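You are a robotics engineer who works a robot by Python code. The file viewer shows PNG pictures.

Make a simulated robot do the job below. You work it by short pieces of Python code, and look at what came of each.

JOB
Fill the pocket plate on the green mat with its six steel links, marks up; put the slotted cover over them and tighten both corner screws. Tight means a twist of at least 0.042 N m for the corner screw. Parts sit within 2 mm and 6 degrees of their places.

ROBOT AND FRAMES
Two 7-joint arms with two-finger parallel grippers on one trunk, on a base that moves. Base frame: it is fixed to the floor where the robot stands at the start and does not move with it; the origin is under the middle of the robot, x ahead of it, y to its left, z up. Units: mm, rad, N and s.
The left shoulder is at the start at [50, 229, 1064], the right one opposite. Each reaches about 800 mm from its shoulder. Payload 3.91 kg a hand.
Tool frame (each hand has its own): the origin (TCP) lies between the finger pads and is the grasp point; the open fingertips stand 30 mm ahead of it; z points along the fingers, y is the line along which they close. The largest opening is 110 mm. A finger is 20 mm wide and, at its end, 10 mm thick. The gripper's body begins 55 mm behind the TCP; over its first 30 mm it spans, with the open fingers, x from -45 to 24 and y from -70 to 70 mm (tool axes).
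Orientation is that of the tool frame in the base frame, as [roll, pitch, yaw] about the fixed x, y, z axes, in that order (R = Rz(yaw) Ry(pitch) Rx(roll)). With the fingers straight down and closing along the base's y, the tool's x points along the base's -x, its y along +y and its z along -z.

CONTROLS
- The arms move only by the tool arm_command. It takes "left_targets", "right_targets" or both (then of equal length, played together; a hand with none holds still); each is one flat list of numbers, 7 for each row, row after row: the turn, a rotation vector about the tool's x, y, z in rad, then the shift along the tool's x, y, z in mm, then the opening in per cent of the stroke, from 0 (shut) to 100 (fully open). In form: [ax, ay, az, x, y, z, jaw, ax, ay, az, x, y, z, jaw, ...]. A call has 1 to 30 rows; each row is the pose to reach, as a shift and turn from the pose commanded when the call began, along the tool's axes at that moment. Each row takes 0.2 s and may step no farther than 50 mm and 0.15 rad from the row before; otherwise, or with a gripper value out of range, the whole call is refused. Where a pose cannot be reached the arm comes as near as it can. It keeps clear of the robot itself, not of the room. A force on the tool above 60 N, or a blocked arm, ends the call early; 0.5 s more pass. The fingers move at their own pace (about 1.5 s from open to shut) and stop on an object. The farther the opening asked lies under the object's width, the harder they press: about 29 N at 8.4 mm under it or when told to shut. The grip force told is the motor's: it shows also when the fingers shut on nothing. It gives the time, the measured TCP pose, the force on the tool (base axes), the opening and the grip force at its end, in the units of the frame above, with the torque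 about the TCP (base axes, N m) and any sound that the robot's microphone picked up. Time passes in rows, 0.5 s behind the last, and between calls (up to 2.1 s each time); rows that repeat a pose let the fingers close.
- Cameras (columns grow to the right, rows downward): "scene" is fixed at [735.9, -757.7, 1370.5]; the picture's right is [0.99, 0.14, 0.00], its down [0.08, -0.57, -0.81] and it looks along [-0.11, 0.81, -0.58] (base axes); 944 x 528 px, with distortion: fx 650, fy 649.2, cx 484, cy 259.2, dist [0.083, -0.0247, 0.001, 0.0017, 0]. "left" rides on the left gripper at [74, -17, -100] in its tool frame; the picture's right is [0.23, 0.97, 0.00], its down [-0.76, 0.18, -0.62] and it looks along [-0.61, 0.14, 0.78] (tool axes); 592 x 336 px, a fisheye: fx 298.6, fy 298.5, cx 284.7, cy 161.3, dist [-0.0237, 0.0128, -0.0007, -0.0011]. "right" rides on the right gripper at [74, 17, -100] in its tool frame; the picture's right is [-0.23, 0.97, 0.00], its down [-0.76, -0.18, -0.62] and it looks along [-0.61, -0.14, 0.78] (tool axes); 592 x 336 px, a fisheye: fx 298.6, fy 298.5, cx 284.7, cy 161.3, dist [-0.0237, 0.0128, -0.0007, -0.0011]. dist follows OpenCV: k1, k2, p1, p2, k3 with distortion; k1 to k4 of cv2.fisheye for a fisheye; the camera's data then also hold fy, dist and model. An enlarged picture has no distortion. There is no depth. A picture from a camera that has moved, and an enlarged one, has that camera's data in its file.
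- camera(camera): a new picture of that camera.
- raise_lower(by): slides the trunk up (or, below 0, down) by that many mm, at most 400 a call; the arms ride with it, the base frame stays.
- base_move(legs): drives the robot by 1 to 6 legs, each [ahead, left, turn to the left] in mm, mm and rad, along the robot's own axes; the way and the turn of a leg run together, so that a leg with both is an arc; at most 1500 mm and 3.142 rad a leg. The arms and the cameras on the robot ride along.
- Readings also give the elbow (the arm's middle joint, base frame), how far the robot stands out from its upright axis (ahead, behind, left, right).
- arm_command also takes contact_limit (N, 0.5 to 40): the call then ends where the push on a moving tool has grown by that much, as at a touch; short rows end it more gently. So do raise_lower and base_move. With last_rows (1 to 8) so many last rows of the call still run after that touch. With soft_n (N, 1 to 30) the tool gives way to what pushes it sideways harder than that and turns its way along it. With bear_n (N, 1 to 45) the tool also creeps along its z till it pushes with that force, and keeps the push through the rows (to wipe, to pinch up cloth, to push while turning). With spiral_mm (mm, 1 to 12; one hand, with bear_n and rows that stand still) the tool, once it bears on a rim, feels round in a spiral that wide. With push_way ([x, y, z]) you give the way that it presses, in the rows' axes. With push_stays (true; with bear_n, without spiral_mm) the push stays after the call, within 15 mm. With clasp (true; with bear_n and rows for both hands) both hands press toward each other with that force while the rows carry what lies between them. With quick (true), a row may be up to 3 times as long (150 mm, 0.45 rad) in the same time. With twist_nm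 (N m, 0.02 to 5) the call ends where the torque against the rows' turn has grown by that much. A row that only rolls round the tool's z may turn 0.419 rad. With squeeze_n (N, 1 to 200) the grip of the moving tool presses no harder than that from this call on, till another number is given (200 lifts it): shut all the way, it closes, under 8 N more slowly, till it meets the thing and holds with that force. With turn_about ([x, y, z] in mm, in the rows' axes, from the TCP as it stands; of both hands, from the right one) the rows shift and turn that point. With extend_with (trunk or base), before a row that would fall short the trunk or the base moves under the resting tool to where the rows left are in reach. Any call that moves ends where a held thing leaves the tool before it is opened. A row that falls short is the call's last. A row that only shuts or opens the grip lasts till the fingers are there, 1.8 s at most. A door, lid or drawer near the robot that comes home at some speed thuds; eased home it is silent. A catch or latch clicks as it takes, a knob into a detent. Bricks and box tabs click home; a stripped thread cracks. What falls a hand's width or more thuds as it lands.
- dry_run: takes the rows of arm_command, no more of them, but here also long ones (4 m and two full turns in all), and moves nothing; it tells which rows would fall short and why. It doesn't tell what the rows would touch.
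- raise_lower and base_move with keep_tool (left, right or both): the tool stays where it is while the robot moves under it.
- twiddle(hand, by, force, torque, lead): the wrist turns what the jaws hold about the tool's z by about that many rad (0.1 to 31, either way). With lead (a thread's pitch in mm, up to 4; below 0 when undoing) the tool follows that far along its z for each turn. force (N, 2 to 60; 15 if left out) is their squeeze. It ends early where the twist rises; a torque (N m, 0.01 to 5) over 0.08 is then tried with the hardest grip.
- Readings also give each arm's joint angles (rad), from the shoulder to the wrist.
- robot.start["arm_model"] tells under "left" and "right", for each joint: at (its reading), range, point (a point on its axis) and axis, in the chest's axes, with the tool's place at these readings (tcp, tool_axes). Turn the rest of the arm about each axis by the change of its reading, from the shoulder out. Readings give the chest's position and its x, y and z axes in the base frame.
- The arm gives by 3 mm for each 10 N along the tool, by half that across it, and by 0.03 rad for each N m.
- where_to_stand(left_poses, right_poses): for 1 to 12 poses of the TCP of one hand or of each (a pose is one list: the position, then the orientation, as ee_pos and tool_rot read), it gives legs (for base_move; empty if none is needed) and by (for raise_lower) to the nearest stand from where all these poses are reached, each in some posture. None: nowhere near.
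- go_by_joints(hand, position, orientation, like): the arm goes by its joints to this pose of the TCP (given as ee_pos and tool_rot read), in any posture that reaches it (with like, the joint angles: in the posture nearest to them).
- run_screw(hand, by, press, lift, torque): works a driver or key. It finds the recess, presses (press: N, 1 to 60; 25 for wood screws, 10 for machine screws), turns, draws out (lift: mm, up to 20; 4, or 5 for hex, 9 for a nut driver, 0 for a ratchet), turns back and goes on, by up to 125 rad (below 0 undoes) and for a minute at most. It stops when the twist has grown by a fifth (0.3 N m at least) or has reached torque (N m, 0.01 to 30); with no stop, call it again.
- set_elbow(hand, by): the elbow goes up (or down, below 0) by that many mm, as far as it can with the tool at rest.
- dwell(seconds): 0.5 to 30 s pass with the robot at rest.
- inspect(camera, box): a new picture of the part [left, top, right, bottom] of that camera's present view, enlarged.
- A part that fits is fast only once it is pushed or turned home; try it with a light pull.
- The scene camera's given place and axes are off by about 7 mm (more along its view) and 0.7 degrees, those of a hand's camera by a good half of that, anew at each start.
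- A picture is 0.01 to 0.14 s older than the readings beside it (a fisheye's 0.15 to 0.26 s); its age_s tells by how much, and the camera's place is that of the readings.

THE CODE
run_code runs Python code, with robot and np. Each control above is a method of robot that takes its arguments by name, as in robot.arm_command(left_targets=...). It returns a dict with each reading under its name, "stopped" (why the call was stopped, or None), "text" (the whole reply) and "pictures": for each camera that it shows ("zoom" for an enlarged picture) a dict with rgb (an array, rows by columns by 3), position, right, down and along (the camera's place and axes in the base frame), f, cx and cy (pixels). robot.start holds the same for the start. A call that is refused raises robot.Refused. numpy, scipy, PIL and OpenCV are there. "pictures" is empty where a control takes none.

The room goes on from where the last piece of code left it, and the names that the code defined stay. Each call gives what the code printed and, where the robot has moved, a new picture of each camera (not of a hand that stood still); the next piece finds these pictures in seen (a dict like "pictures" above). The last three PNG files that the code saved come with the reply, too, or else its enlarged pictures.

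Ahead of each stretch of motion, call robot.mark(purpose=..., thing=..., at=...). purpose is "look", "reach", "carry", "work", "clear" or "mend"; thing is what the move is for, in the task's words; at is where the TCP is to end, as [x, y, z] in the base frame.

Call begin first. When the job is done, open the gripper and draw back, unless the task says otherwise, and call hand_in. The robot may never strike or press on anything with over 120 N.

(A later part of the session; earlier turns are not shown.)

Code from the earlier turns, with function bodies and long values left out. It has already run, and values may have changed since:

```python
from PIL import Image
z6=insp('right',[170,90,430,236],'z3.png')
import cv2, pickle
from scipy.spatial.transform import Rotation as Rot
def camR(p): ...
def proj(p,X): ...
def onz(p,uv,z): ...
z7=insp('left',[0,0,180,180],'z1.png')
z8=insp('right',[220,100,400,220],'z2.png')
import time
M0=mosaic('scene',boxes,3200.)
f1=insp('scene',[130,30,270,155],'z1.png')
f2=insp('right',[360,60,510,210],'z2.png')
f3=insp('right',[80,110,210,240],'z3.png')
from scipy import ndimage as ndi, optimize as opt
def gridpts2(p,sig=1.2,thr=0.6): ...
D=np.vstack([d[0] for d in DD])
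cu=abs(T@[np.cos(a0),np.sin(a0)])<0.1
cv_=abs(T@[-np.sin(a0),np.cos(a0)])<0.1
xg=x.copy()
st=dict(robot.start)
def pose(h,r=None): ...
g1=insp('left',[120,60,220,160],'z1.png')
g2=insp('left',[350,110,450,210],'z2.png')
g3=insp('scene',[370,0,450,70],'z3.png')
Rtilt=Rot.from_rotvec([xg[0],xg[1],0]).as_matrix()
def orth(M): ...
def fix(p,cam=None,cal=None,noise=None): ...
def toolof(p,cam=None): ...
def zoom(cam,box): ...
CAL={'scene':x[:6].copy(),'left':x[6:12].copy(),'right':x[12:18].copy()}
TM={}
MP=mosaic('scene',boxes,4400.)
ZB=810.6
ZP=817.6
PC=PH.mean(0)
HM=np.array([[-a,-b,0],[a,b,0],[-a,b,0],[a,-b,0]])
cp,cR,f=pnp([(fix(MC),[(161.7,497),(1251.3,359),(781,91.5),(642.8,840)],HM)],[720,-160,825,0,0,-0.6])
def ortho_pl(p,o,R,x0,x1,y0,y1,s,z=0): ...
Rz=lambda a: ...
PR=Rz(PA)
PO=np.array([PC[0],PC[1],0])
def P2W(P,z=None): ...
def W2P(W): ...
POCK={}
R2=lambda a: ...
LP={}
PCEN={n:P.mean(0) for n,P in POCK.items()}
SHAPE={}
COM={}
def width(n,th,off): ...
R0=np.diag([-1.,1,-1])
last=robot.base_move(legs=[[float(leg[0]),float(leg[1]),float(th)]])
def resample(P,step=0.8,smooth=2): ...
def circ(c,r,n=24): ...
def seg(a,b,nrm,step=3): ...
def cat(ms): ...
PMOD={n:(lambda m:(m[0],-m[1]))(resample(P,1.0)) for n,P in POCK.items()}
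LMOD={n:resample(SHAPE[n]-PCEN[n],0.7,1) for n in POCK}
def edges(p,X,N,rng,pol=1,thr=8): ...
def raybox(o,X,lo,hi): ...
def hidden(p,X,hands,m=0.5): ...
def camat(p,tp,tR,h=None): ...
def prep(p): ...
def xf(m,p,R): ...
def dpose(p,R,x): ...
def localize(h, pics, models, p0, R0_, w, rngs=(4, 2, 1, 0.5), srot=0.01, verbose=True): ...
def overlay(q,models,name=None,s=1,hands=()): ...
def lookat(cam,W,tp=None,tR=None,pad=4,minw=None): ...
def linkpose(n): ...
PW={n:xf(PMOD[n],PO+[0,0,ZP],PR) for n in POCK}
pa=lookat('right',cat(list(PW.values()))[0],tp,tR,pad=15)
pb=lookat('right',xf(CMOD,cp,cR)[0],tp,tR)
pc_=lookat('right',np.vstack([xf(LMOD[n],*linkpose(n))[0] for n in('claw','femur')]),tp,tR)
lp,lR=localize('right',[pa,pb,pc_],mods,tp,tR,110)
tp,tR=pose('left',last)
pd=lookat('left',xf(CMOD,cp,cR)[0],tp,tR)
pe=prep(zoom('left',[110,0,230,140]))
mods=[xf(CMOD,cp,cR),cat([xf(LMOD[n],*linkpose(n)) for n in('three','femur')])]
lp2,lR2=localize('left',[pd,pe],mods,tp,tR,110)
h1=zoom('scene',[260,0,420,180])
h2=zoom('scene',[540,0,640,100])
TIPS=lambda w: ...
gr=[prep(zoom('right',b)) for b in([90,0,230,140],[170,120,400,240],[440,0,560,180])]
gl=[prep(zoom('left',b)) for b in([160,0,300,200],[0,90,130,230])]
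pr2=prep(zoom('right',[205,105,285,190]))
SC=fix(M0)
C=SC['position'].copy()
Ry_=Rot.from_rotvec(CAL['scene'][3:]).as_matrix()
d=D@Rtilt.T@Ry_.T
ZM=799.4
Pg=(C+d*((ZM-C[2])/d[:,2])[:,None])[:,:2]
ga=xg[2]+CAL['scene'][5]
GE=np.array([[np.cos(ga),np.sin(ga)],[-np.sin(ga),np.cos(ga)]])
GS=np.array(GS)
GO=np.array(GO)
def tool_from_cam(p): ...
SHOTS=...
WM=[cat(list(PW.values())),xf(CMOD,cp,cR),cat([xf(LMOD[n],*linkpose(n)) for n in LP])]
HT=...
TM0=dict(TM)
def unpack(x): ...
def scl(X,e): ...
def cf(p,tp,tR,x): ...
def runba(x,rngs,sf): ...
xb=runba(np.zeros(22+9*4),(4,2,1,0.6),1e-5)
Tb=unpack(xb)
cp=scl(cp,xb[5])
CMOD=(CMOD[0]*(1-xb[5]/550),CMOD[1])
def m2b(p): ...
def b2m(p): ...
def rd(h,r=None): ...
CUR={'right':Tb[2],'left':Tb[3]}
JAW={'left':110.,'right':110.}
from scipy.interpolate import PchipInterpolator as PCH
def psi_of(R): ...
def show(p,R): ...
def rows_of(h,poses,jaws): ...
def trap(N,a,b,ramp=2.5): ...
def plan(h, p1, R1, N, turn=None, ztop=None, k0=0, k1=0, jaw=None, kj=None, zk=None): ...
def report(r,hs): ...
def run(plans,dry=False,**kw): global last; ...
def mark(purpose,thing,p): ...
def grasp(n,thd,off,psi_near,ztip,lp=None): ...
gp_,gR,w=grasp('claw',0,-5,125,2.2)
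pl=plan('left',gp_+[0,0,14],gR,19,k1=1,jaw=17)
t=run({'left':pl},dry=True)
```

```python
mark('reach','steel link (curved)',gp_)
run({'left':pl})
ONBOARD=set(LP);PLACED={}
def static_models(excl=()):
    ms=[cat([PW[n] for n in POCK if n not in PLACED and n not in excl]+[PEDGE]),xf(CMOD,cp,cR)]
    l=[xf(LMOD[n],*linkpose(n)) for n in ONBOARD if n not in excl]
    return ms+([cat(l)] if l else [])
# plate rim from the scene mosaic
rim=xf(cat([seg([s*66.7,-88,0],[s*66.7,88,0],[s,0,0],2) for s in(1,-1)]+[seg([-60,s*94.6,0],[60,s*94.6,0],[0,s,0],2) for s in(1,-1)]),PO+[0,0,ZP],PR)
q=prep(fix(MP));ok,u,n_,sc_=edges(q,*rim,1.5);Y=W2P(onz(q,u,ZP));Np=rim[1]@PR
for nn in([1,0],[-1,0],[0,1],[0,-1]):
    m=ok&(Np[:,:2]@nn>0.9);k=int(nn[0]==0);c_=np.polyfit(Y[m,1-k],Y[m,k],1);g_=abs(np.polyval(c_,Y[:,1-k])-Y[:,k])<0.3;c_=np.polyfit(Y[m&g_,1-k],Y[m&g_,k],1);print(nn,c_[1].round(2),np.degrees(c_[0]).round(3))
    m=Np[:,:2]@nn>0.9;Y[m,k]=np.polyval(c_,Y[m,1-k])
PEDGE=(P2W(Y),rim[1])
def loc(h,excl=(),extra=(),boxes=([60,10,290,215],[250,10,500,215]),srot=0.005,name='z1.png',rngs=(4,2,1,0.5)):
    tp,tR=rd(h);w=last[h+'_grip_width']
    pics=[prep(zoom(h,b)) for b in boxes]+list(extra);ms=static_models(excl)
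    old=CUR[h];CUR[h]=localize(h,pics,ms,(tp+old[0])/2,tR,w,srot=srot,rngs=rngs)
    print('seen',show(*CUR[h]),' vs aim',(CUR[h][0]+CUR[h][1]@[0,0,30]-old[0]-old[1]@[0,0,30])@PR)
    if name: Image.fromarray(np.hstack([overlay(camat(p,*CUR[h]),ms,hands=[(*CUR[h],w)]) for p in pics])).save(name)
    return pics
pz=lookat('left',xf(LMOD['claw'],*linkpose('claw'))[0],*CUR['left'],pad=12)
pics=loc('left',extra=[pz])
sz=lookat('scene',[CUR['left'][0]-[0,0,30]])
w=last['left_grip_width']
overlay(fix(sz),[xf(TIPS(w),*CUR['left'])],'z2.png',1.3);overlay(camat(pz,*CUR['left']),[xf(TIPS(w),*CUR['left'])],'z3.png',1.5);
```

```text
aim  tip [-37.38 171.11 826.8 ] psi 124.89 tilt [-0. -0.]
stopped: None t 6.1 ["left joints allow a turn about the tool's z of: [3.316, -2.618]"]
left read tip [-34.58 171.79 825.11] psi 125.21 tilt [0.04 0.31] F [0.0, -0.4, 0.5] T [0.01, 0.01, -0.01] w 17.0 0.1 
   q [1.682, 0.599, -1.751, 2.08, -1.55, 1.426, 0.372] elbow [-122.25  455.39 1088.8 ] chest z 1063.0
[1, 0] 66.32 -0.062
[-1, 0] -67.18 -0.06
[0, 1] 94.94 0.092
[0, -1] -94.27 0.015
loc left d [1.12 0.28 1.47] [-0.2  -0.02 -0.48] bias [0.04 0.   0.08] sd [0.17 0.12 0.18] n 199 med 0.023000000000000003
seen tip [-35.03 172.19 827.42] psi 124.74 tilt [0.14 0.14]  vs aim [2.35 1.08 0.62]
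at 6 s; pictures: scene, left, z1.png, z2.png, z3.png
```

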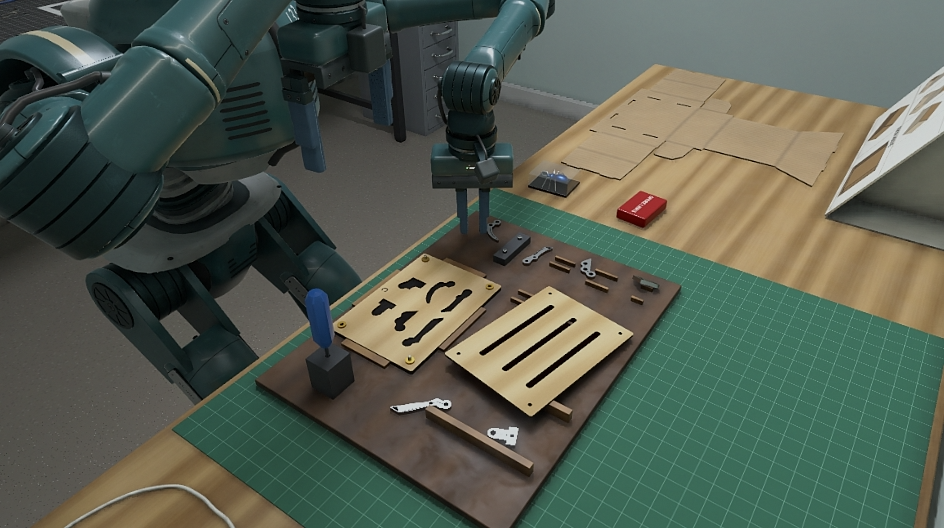

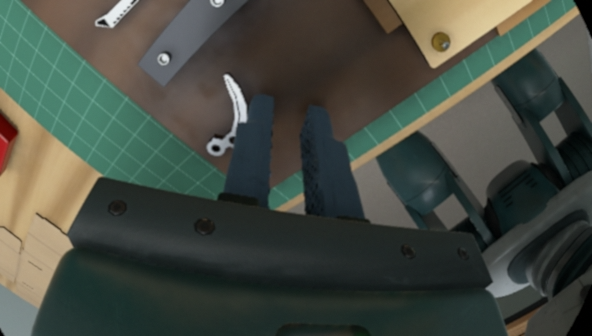

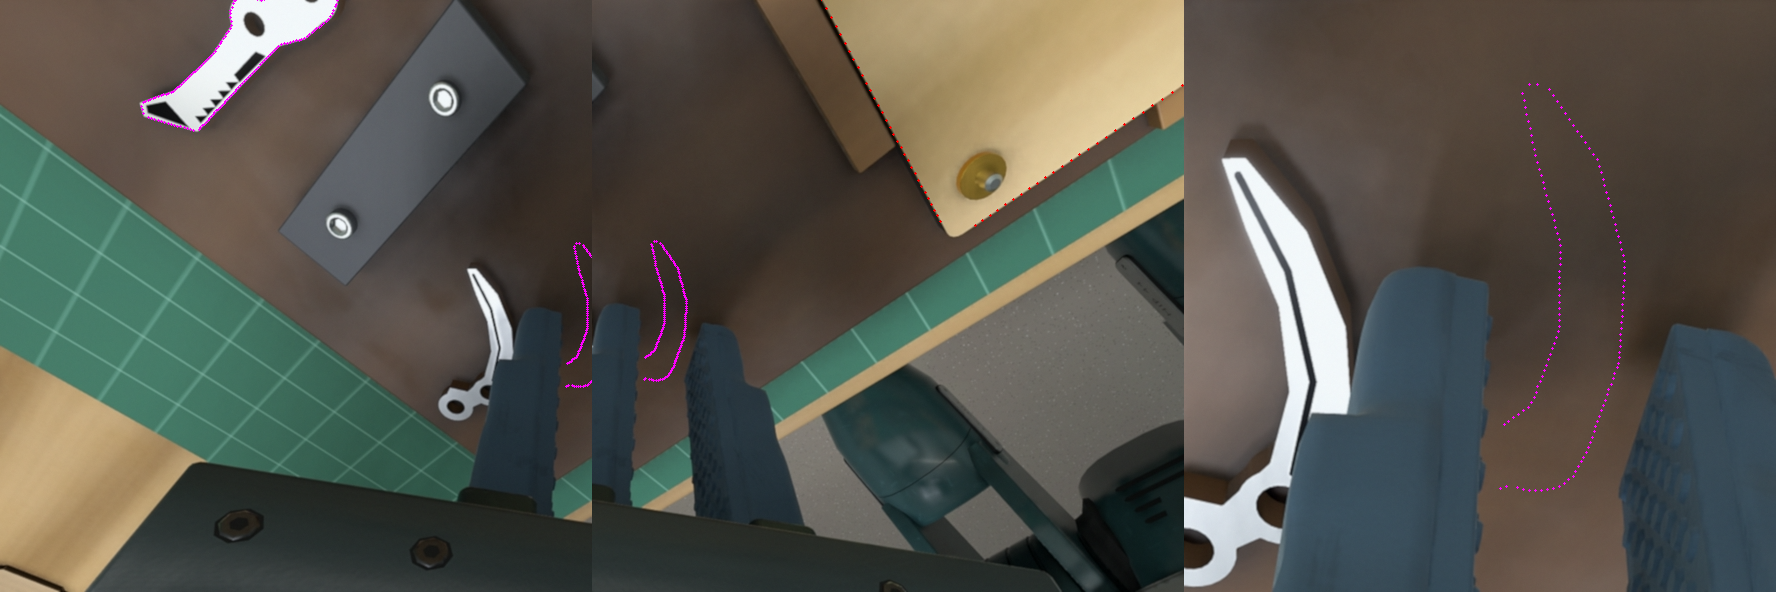

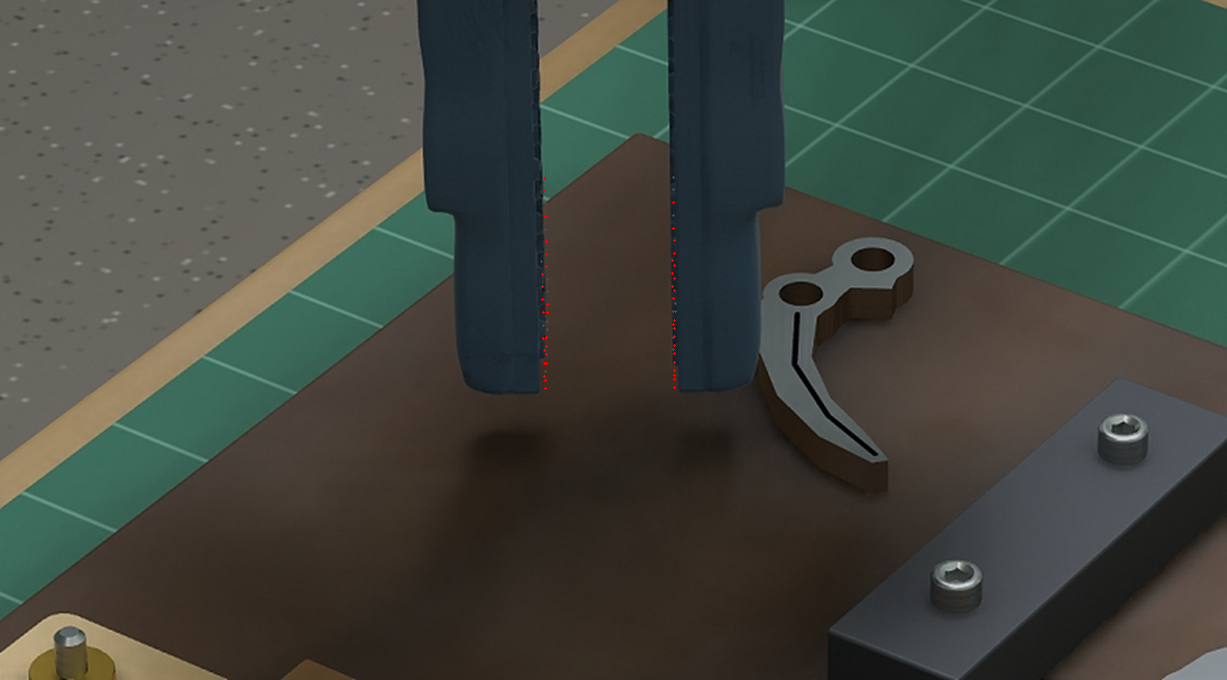

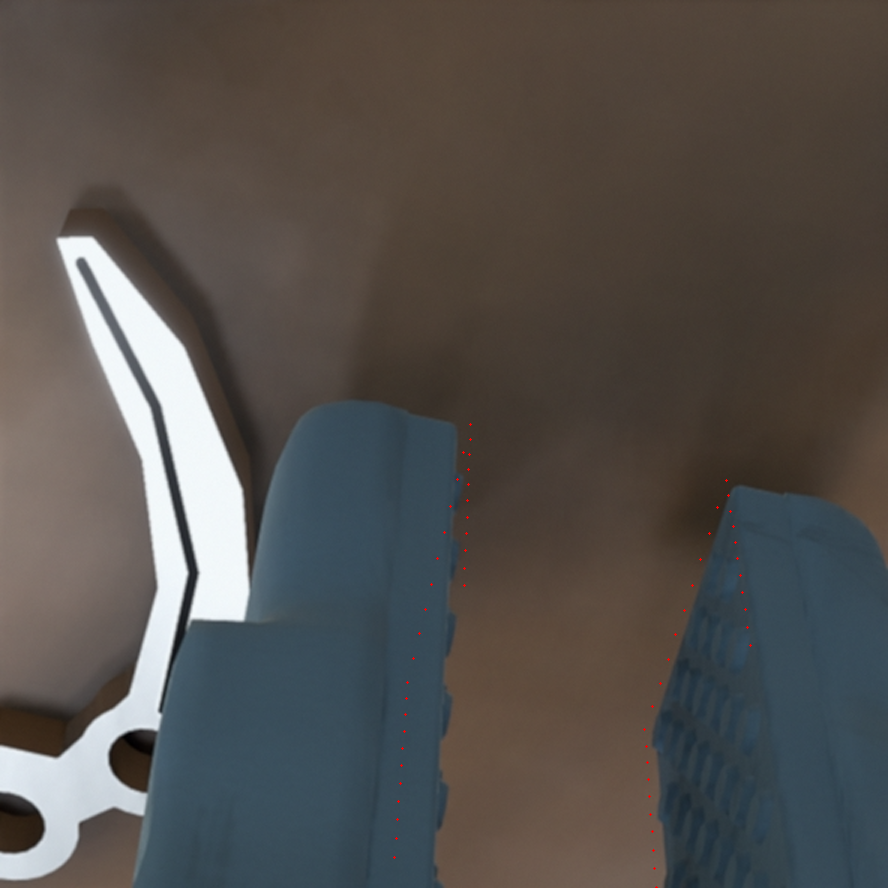

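```python
def fitobj(cams,model,p0,R0_,hands=(),rngs=(3,1.5,0.8,0.4),sig=(5,5,5,0.1,0.1,0.2),pol=1,thr=8,verbose=True,keep=None):
    x=np.zeros(6+len(cams))
    for rng in rngs:
        p,R=dpose(p0,R0_,x);X,N=xf(model,p,R);data=[]
        for j,q in enumerate(cams):
            q['up']=R[:,2];ok,u,n,sc=edges(q,X,N,rng,pol,thr);ok&=~hidden(q,X,hands)
            if keep is not None: ok&=keep(q,X,N)
            if ok.sum()>3:data.append((q,model[0][ok],u[ok],n[ok],sc[ok],j))
        def res(x):
            p,R=dpose(p0,R0_,x)
            r=np.concatenate([(((proj(q,M@R.T+p)-u)*n).sum(1)/sc+x[6+j])/0.1 for q,M,u,n,sc,j in data]);c=max(1,rng*2);res.r=r
            return np.r_[np.sign(r)*c*np.sqrt(np.log1p((r/c)**2)),x[:6]/sig,(x[6:]-0.04)/0.03]
        r=opt.least_squares(res,x,x_scale='jac');x=r.x
    res(x);sd=np.sqrt(np.diag(np.linalg.inv(r.jac.T@r.jac)));p,R=dpose(p0,R0_,x)
    if verbose: print('fit',W2P(p),'rot',Rot.from_matrix(PR.T@R).as_euler('zyx',degrees=True),'d',x[:3]@PR,'sd',sd[:3],np.degrees(sd[3:6]),'bias',x[6:],'n',[len(d[1]) for d in data],'inl %.2f'%np.mean(abs(res.r)<1.5))
    return p,R
FLAT=(5,5,1e-3,1e-5,1e-5,0.3)
def findlink(n,q,c,z=None,span=30):
    # coarse search of a flat link in a scene enlargement
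    z=z or ZB+6;s=4;o=ortho_pl(q,PO,PR,c[0]-span-40,c[0]+span+40,c[1]-span-40,c[1]+span+40,s,z).astype(np.float32)[...,2];o=np.clip(o,50,130);best=(-1,)
    for a in np.radians(np.arange(0,360,3)):
        P=(SHAPE[n]-PCEN[n])@R2(a).T;t=np.zeros((80*s,80*s),np.float32);cv2.fillPoly(t,[np.round((40-P[:,::-1])*s).astype(np.int32)],1)
        t=t-cv2.GaussianBlur(t,(0,0),4);m=cv2.matchTemplate(o,t,cv2.TM_CCORR);_,v,_,l=cv2.minMaxLoc(m)
        if v>best[0]:best=(v,c[0]+span-l[1]/s,c[1]+span-l[0]/s,a)
    return np.array(best[1:])
def setLP(n,p,R): LP[n]=np.r_[W2P(p)[:2],Rot.from_matrix(PR.T@R).as_euler('zyx')[0]]
def HANDS(*hs): return [(*CUR[h],last[h+'_grip_width']) for h in hs]
LP['claw']=findlink('claw',fix(sz),[-20,185]);print(LP['claw'])
pz2=lookat('left',xf(LMOD['claw'],*linkpose('claw'))[0],*CUR['left'],pad=8)
fitobj([camat(pz2,*CUR['left'])],LMOD['claw'],*linkpose('claw'),HANDS('left'),sig=FLAT)
setLP('claw',*fitobj([fix(sz)],LMOD['claw'],*linkpose('claw'),HANDS('left'),sig=FLAT))
def survey(name='z3.png'):
    ps=[fix(prep(zoom('scene',b))) for b in([320,235,530,380],[450,205,690,330],[380,275,650,470])]
    hs=HANDS('left','right')
    print('plate',end=' ');fitobj(ps[:1],cat([PMOD[n] for n in POCK if n not in PLACED]+[(W2P(PEDGE[0])-[0,0,ZP],PEDGE[1]@PR)]),PO+[0,0,ZP],PR,hs,sig=FLAT)
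    print('cover',end=' ');fitobj(ps[2:],CMOD,cp,cR,hs,sig=FLAT)
    for n in ONBOARD: print(n,end=' ');fitobj(ps[1:],LMOD[n],*linkpose(n),hs,sig=FLAT)
    if name: Image.fromarray(np.vstack([overlay(p,static_models()) for p in ps])).save(name)
survey()
pics=loc('left',extra=[pz2])
```

```text
[-20.75 202.75   0.63]
fit [-21.05 202.85 816.6 ] rot [34.85  0.    0.  ] d [-0.3  0.1  0. ] sd [0.02 0.02 0.  ] [0.   0.   0.06] bias [0.06] n [110] inl 0.94
fit [-20.95 202.83 816.6 ] rot [34.85  0.    0.  ] d [-0.2   0.08  0.  ] sd [0.01 0.02 0.  ] [0.   0.   0.05] bias [0.03] n [191] inl 0.94
plate fit [ -0.12   0.02 817.6 ] rot [-0.01 -0.   -0.  ] d [-0.12  0.02 -0.  ] sd [0.   0.01 0.  ] [0.   0.   0.01] bias [0.01] n [1019] inl 0.98
cover fit [168.62  22.8  825.39] rot [-9.95 -0.04 -2.63] d [-0.25  0.07  0.  ] sd [0.01 0.01 0.  ] [0.   0.   0.01] bias [0.07] n [454] inl 0.90
three fit [141.31 197.59 816.6 ] rot [24.1 -0.  -0. ] d [-0.09  0.03 -0.  ] sd [0.01 0.02 0.  ] [0.   0.   0.07] bias [0.05 0.04] n [151, 10] inl 0.91
long fit [ 106.98 -125.31  816.6 ] rot [136.57   0.     0.  ] d [-0.14 -0.04  0.  ] sd [0.02 0.01 0.  ] [0.   0.   0.04] bias [0.04 0.1 ] n [201] inl 0.72
tee fit [ 202.34 -106.82  816.6 ] rot [-65.58   0.     0.  ] d [-0.17  0.    0.  ] sd [0.02 0.02 0.  ] [0.  0.  0.1] bias [0.04 0.06] n [130] inl 0.87
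claw fit [-21.03 202.81 816.6 ] rot [34.89  0.    0.  ] d [-0.08 -0.02  0.  ] sd [0.01 0.02 0.  ] [0.   0.   0.06] bias [0.04 0.04] n [190] inl 0.86
femur fit [ 67.22 183.92 816.6 ] rot [169.83   0.    -0.  ] d [-0.08 -0.02 -0.  ] sd [0.02 0.03 0.  ] [0.   0.   0.05] bias [0.06 0.04] n [153] inl 0.67
loc left d [-0.11  0.4   1.1 ] [-0.25 -0.04 -0.49] bias [0.07 0.   0.09] sd [0.05 0.05 0.04] n 419 med 0.03900000000000001
seen tip [-35.04 172.24 827.37] psi 124.72 tilt [0.18 0.1 ]  vs aim [-0.01  0.05 -0.05]
at 6 s; pictures: z3.png, z1.png
```

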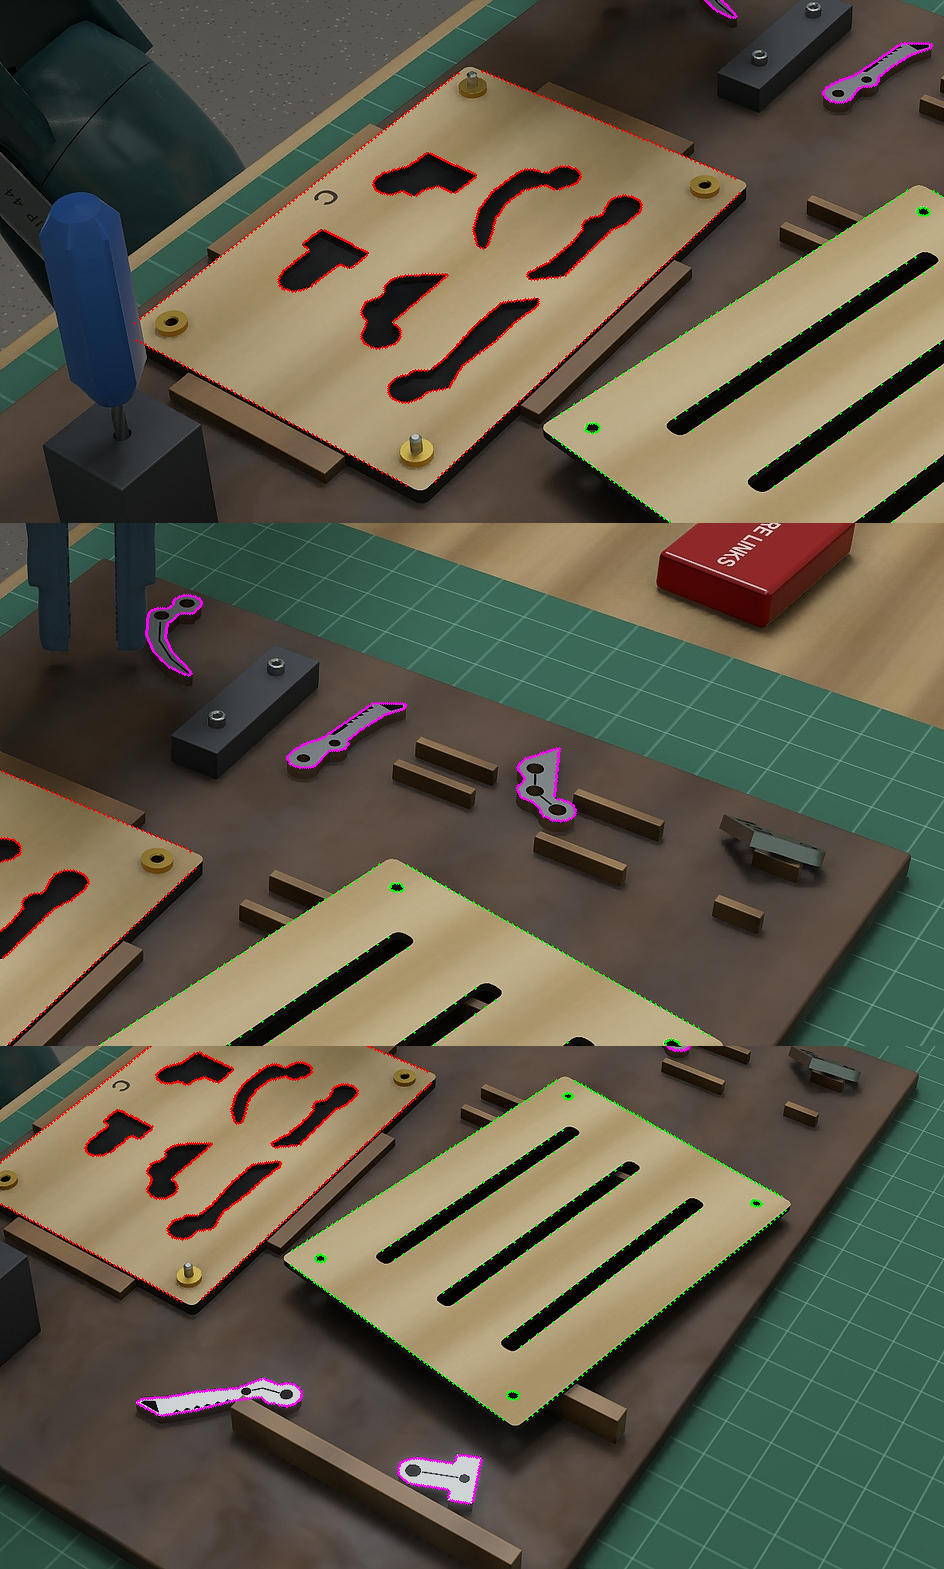

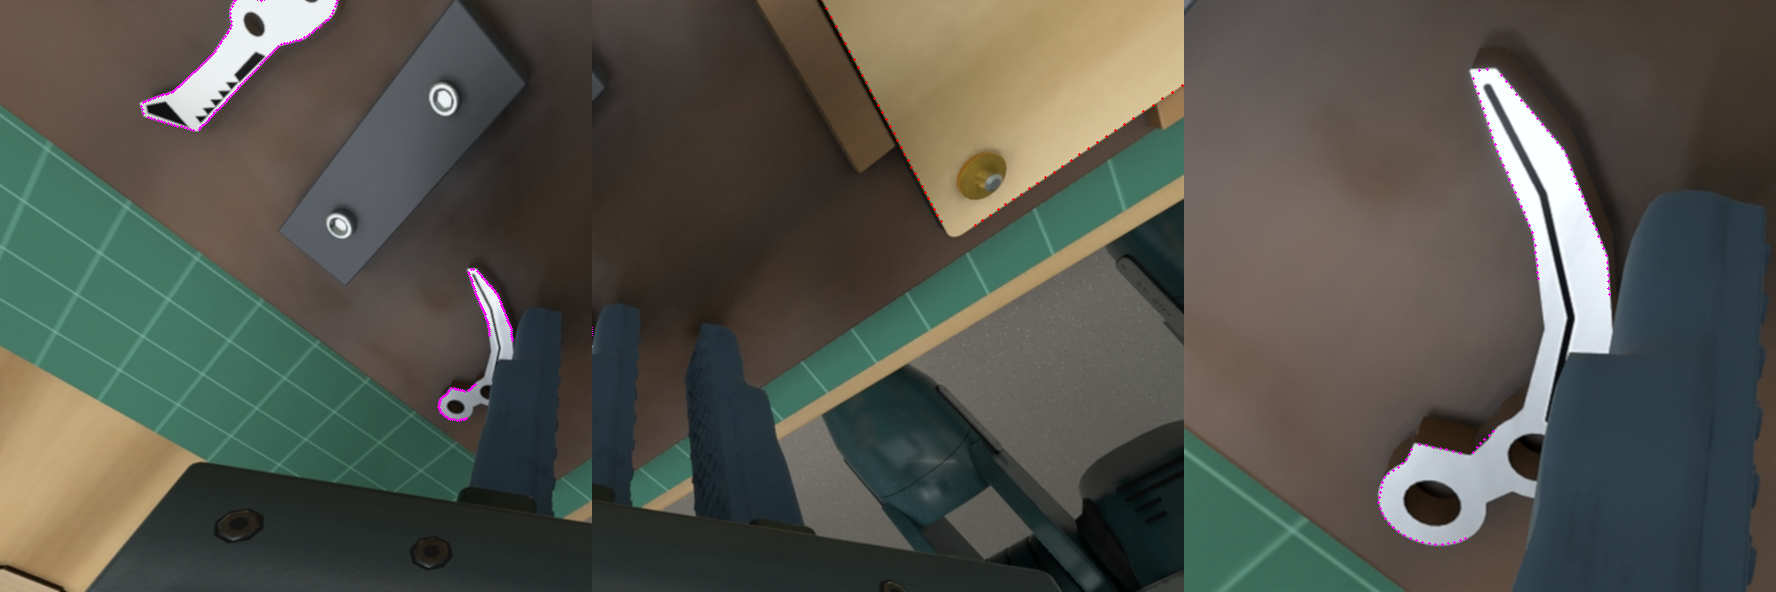

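```python
def refit_tool(h,hobs,sobs):
    tp,tR=CUR[h]
    def res(d):
        r=[(proj(camat(p,np.zeros(3),np.eye(3)),np.array(t)+d)[0]-uv)*150/p['f'] for p,uv,t in hobs]
        r+=[(proj(fix(p),tp+tR@(np.array(t)+d))[0]-uv)*900/p['f'] for p,uv,t in sobs]
        return np.concatenate(r)
    r=opt.least_squares(res,np.zeros(3));print('tool shift',r.x,r.fun)
    TM[h]=(TM[h][0]-r.x,TM[h][1]);CUR[h]=(tp+tR@r.x,tR)
ht=[(p,uv,[t[0],np.sign(t[1])*55.5,30]) for p,uv,t in HT]
refit_tool('left',ht[4:]+[(pz,(458/1.5,424/1.5),[10,-9,30]),(pz,(732/1.5,484/1.5),[10,9,30])],[(sz,(540/1.3,393/1.3),[10,9,30]),(sz,(678/1.3,391.5/1.3),[10,-9,30])])
refit_tool('right',ht[:4],[(p,uv,[t[0],55.5,30]) for p,uv,t in SHOTS[2]['tips']])
print(TM['left'][0],TM['right'][0],show(*CUR['left']))
gp_,gR,w=grasp('claw',0,-5,125,2.2)
mark('reach','steel link (curved)',gp_)
run({'left':plan('left',gp_+[0,0,6.5],gR,5,k1=1)})
def near(h,n): return lookat(h,xf(LMOD[n],*linkpose(n))[0],*CUR[h],pad=10)
pz=near('left','claw');pics=loc('left',extra=[pz])
```

```text
tool shift [-0.13  0.    0.49] [ 0.35 -0.31  0.03  0.2  -0.17 -0.11 -0.41  0.3   0.27 -0.22  0.   -0.26  0.13 -0.3  -0.03 -0.24]
tool shift [-0.45 -0.02  0.83] [-0.13  0.2  -0.24 -0.03  0.44 -0.17  0.45  0.3  -0.01 -0.38 -0.54  0.26]
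[  75.65  -20.6  -103.17] [  75.92   22.16 -103.25] tip [-35.11 172.35 826.88] psi 124.72 tilt [0.18 0.1 ]
aim  tip [-23.36 197.93 819.3 ] psi 124.85 tilt [-0.  0.]
stopped: None t 7.7 ["left joints allow a turn about the tool's z of: [3.142, -2.618]"]
left read tip [-23.87 198.05 818.1 ] psi 125.10 tilt [-0.23 -0.02] F [0.6, 0.0, 0.5] T [-0.04, 0.03, 0.01] w 17.0 0.1 
   q [1.669, 0.67, -1.761, 2.051, -1.559, 1.421, 0.272] elbow [-135.86  472.23 1081.7 ] chest z 1063.0
loc left d [ 2.14  0.94 -1.15] [-0.03  3.77  0.15] bias [ 0.    0.   -0.33] sd [0.52 0.17 0.19] n 99 med 0.16000000000000003
seen tip [-23.93 198.88 817.62] psi 125.24 tilt [-3.61 -1.7 ]  vs aim [-0.57  0.95 -1.68]
at 8 s; pictures: scene, left, z1.png
```

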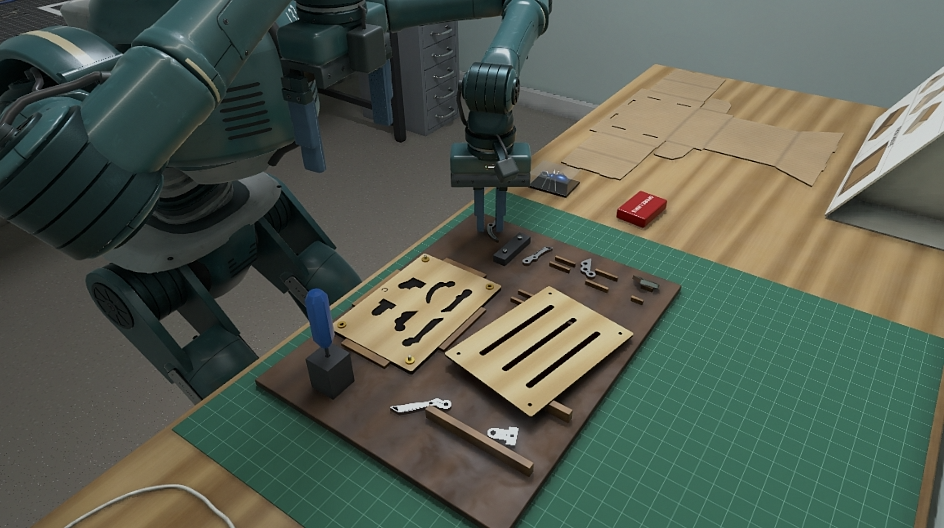

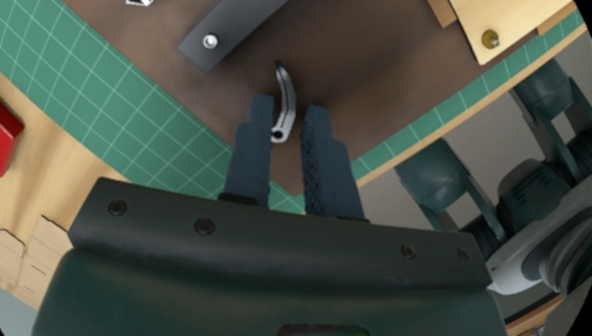

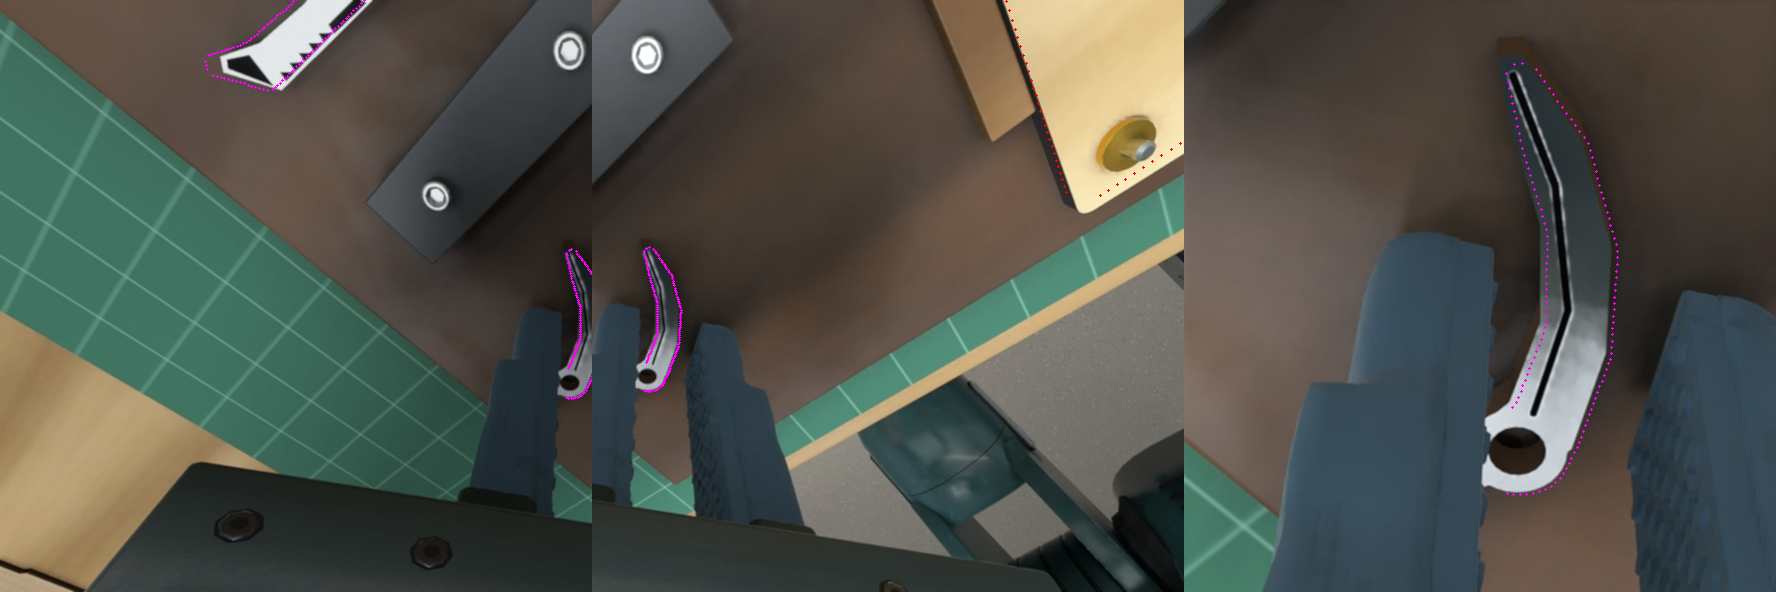

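```python
ZM2=scl(np.array([0,0,ZM]),xb[7])[2];KM=1-xb[7]/550
def rectmod(P,z,step=2):
    (x0,y0),(x1,y1)=P.min(0),P.max(0);e=0.8
    return xf(cat([seg([x0,y0+e,z],[x0,y1-e,z],[-1,0,0],step),seg([x1,y0+e,z],[x1,y1-e,z],[1,0,0],step),seg([x0+e,y0,z],[x1-e,y0,z],[0,-1,0],step),seg([x0+e,y1,z],[x1-e,y1,z],[0,1,0],step)]),PO,PR)
def localize(h,pics,models,p0,R0_,w,rngs=(3,1.5,0.8,0.4),srot=0.006,verbose=True,occl=None):
    x=np.zeros(6+len(models));G_=[(lambda ab:(ab[0][::8],ab[1][::8]))(gridpts2(p,1.5,0.3)) for p in pics]
    for rng in rngs:
        tp,tR=dpose(p0,R0_,x);data=[];GD=[]
        for p,(a,b) in zip(pics,G_):
            q=camat(p,tp,tR)
            for j,(X,N) in enumerate(models):
                ok,u,n,sc=edges(q,X,N,min(rng,0.8) if j==2 else rng,thr=12);ok&=~hidden(q,X,[(tp,tR,w)],1)
                if occl is not None: ok&=~occl(q,X)
                if ok.sum()>3:data.append((p,X[ok],u[ok],n[ok],sc[ok],j))
            if len(a)>5:
                Y=onz(q,a,ZM2);t=(onz(q,b,ZM2)-Y)[:,:2];t=abs(t@GE.T)/np.linalg.norm(t,axis=1,keepdims=True);Yp=W2P(Y)
                ok=(t.min(1)<0.1)&(Yp[:,0]>-95)&(abs(Yp[:,1])<330)&((Yp[:,0]<-80)|(Yp[:,0]>262)|(Yp[:,1]>240)|(Yp[:,1]<-198))
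                if ok.sum()>3: GD.append((p,a[ok],t.argmin(1)[ok]))
        def res(x):
            tp,tR=dpose(p0,R0_,x)
            r=[(((proj(camat(p,tp,tR),X)-u)*n).sum(1)/sc+x[6+j])/0.1 for p,X,u,n,sc,j in data]
            for p,a,k in GD:
                Y=C+(onz(camat(p,tp,tR),a,ZM2)-C)/KM;u=(Y[:,:2]*GE[k]).sum(1);r.append(((u-GO[k]+GS[k]/2)%GS[k]-GS[k]/2)/0.25)
            r=np.concatenate(r);res.r=r;c=max(1,rng*3)
            return np.r_[np.sign(r)*c*np.sqrt(np.log1p((r/c)**2))/c,x[:3]/2,x[3:6]/srot,(x[6:]-0.05)/0.03]
        r=opt.least_squares(res,x,x_scale='jac');x=r.x
    sd=np.sqrt(np.diag(np.linalg.inv(r.jac.T@r.jac)));res(x)
    if verbose: print('loc',h,'d',x[:3],np.degrees(x[3:6]),'bias',x[6:],'sd',sd[:3],'n',sum(len(d[1]) for d in data),sum(len(d[1]) for d in GD),'inl %.2f'%np.mean(abs(res.r)<1.5))
    return dpose(p0,R0_,x)
def loc(h,excl=(),extra=(),boxes=([60,0,290,215],[280,0,510,215]),name='z1.png',rngs=(3,1.5,0.8,0.4),pics=None,occl=None):
    tp,tR=rd(h);w=last[h+'_grip_width']
    pics=pics or [prep(zoom(h,b)) for b in boxes]+list(extra);ms=static_models(excl)
    old=CUR[h];CUR[h]=localize(h,pics,ms,(tp+old[0])/2,orth(tR+old[1]),w,rngs=rngs,occl=occl)
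    print('seen',show(*CUR[h]),' vs aim',(CUR[h][0]+CUR[h][1]@[0,0,30]-old[0]-old[1]@[0,0,30])@PR)
    if name: Image.fromarray(np.hstack([overlay(camat(p,*CUR[h]),ms,hands=[(*CUR[h],w)]) for p in pics])).save(name)
    return pics
CUR['left']=(gp_+[0,0,6.5],gR)
pics=loc('left',extra=[pz])
a,b=tool_from_cam(pz);print(show(b2m(a),Rz(-xb[3])@b))
sz=lookat('scene',[CUR['left'][0]-[0,0,30]]);overlay(fix(sz),[xf(TIPS(18),*CUR['left'])],'z2.png',1.3);
```

```text
loc left d [-0.25  0.41  0.44] [-0.02  0.17  0.08] bias [0.02 0.05 0.09] sd [0.02 0.03 0.02] n 325 423 inl 0.98
seen tip [-24.1  198.2  819.14] psi 125.06 tilt [-0.26 -0.1 ]  vs aim [-0.73  0.27 -0.16]
tip [-24.84 198.18 818.16] psi 124.95 tilt [-0.25 -0.1 ]
at 8 s; pictures: z1.png, z2.png
```

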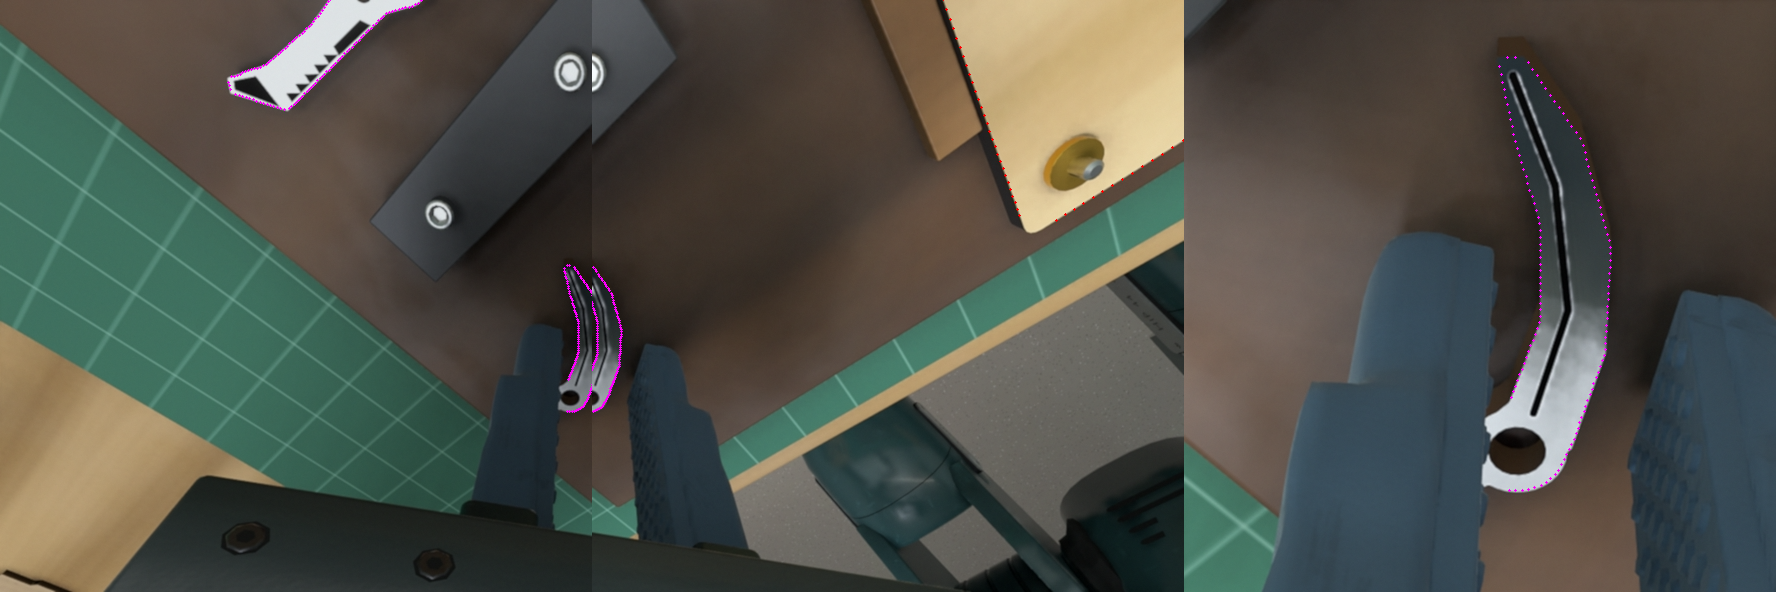

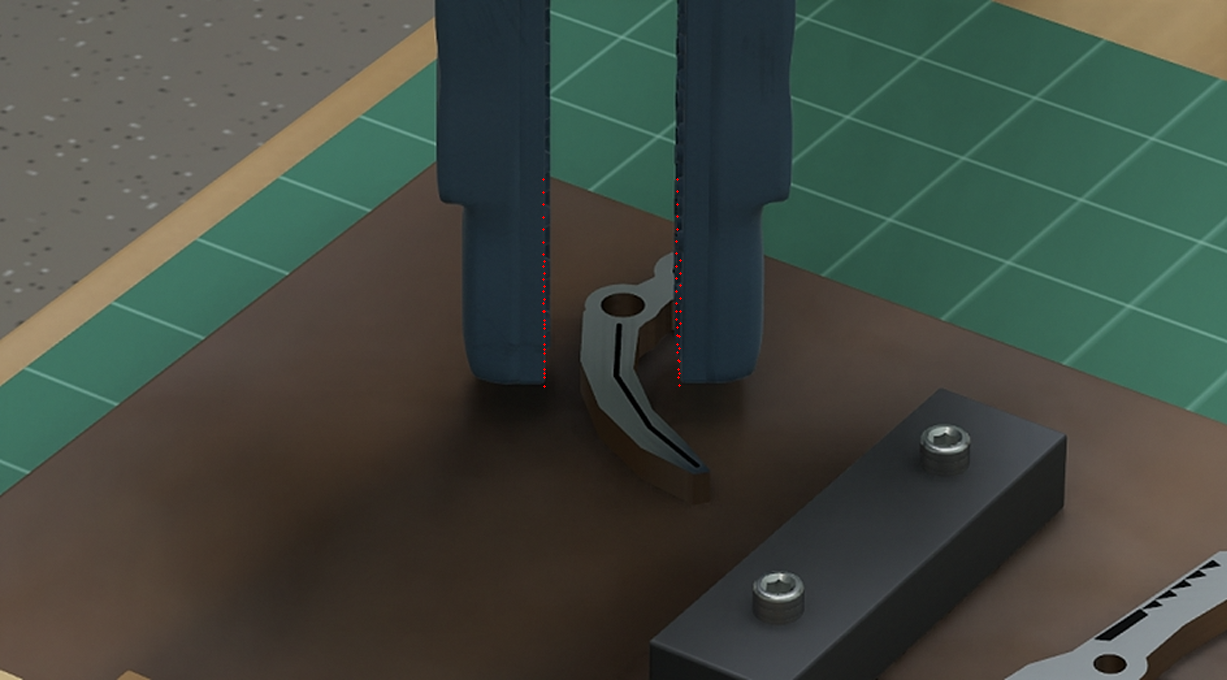

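```python
def close_on(h,p,R,N=3,sq=14):
    poses,jaws=plan(h,p,R,N)
    return run({h:(poses+[poses[-1]],jaws+[0])},squeeze_n=sq)
close_on('left',gp_,gR)
pz=near('left','claw');pics=loc('left',excl=['claw'],extra=[pz])
sz=lookat('scene',[CUR['left'][0]-[0,0,30]])
cams=[camat(pz,*CUR['left']),fix(sz)]
lp,lR=fitobj(cams,LMOD['claw'],*linkpose('claw'),HANDS('left'),rngs=(1,0.6,0.4),sig=(2,2,0.3,0.01,0.01,0.1),pol=0)
Image.fromarray(np.hstack([overlay(cams[0],[xf(LMOD['claw'],lp,lR)],hands=HANDS('left'))[:523],overlay(cams[1],[xf(LMOD['claw'],lp,lR),xf(TIPS(last['left_grip_width']+1),*CUR['left'])])])).save('z2.png')
```

```text
aim  tip [-23.36 197.93 812.8 ] psi 124.85 tilt [0. 0.]
stopped: None t 9.5 ["left joints allow a turn about the tool's z of: [3.142, -2.618]"]
left read tip [-24.23 197.8  812.49] psi 124.93 tilt [0.11 0.01] F [0.1, -0.4, -0.1] T [0.03, 0.01, -0.03] w 8.0 16.6 
   q [1.658, 0.665, -1.77, 2.054, -1.581, 1.412, 0.283] elbow [-138.68  468.42 1082.  ] chest z 1063.0
loc left d [-0.42 -0.44  0.57] [ 0.12 -0.19  0.14] bias [-0.    0.05  0.08] sd [0.03 0.03 0.02] n 150 414 inl 1.00
seen tip [-23.93 197.39 813.21] psi 125.03 tilt [0.17 0.2 ]  vs aim [-0.56 -0.54  0.41]
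fit [-21.41 202.47 816.53] rot [34.15  0.32 -0.37] d [-0.46 -0.36 -0.07] sd [0.02 0.06 0.05] [0.14 0.31 0.11] bias [0.03 0.05] n [59, 70] inl 0.98
at 10 s; pictures: scene, left, z1.png, z2.png
```

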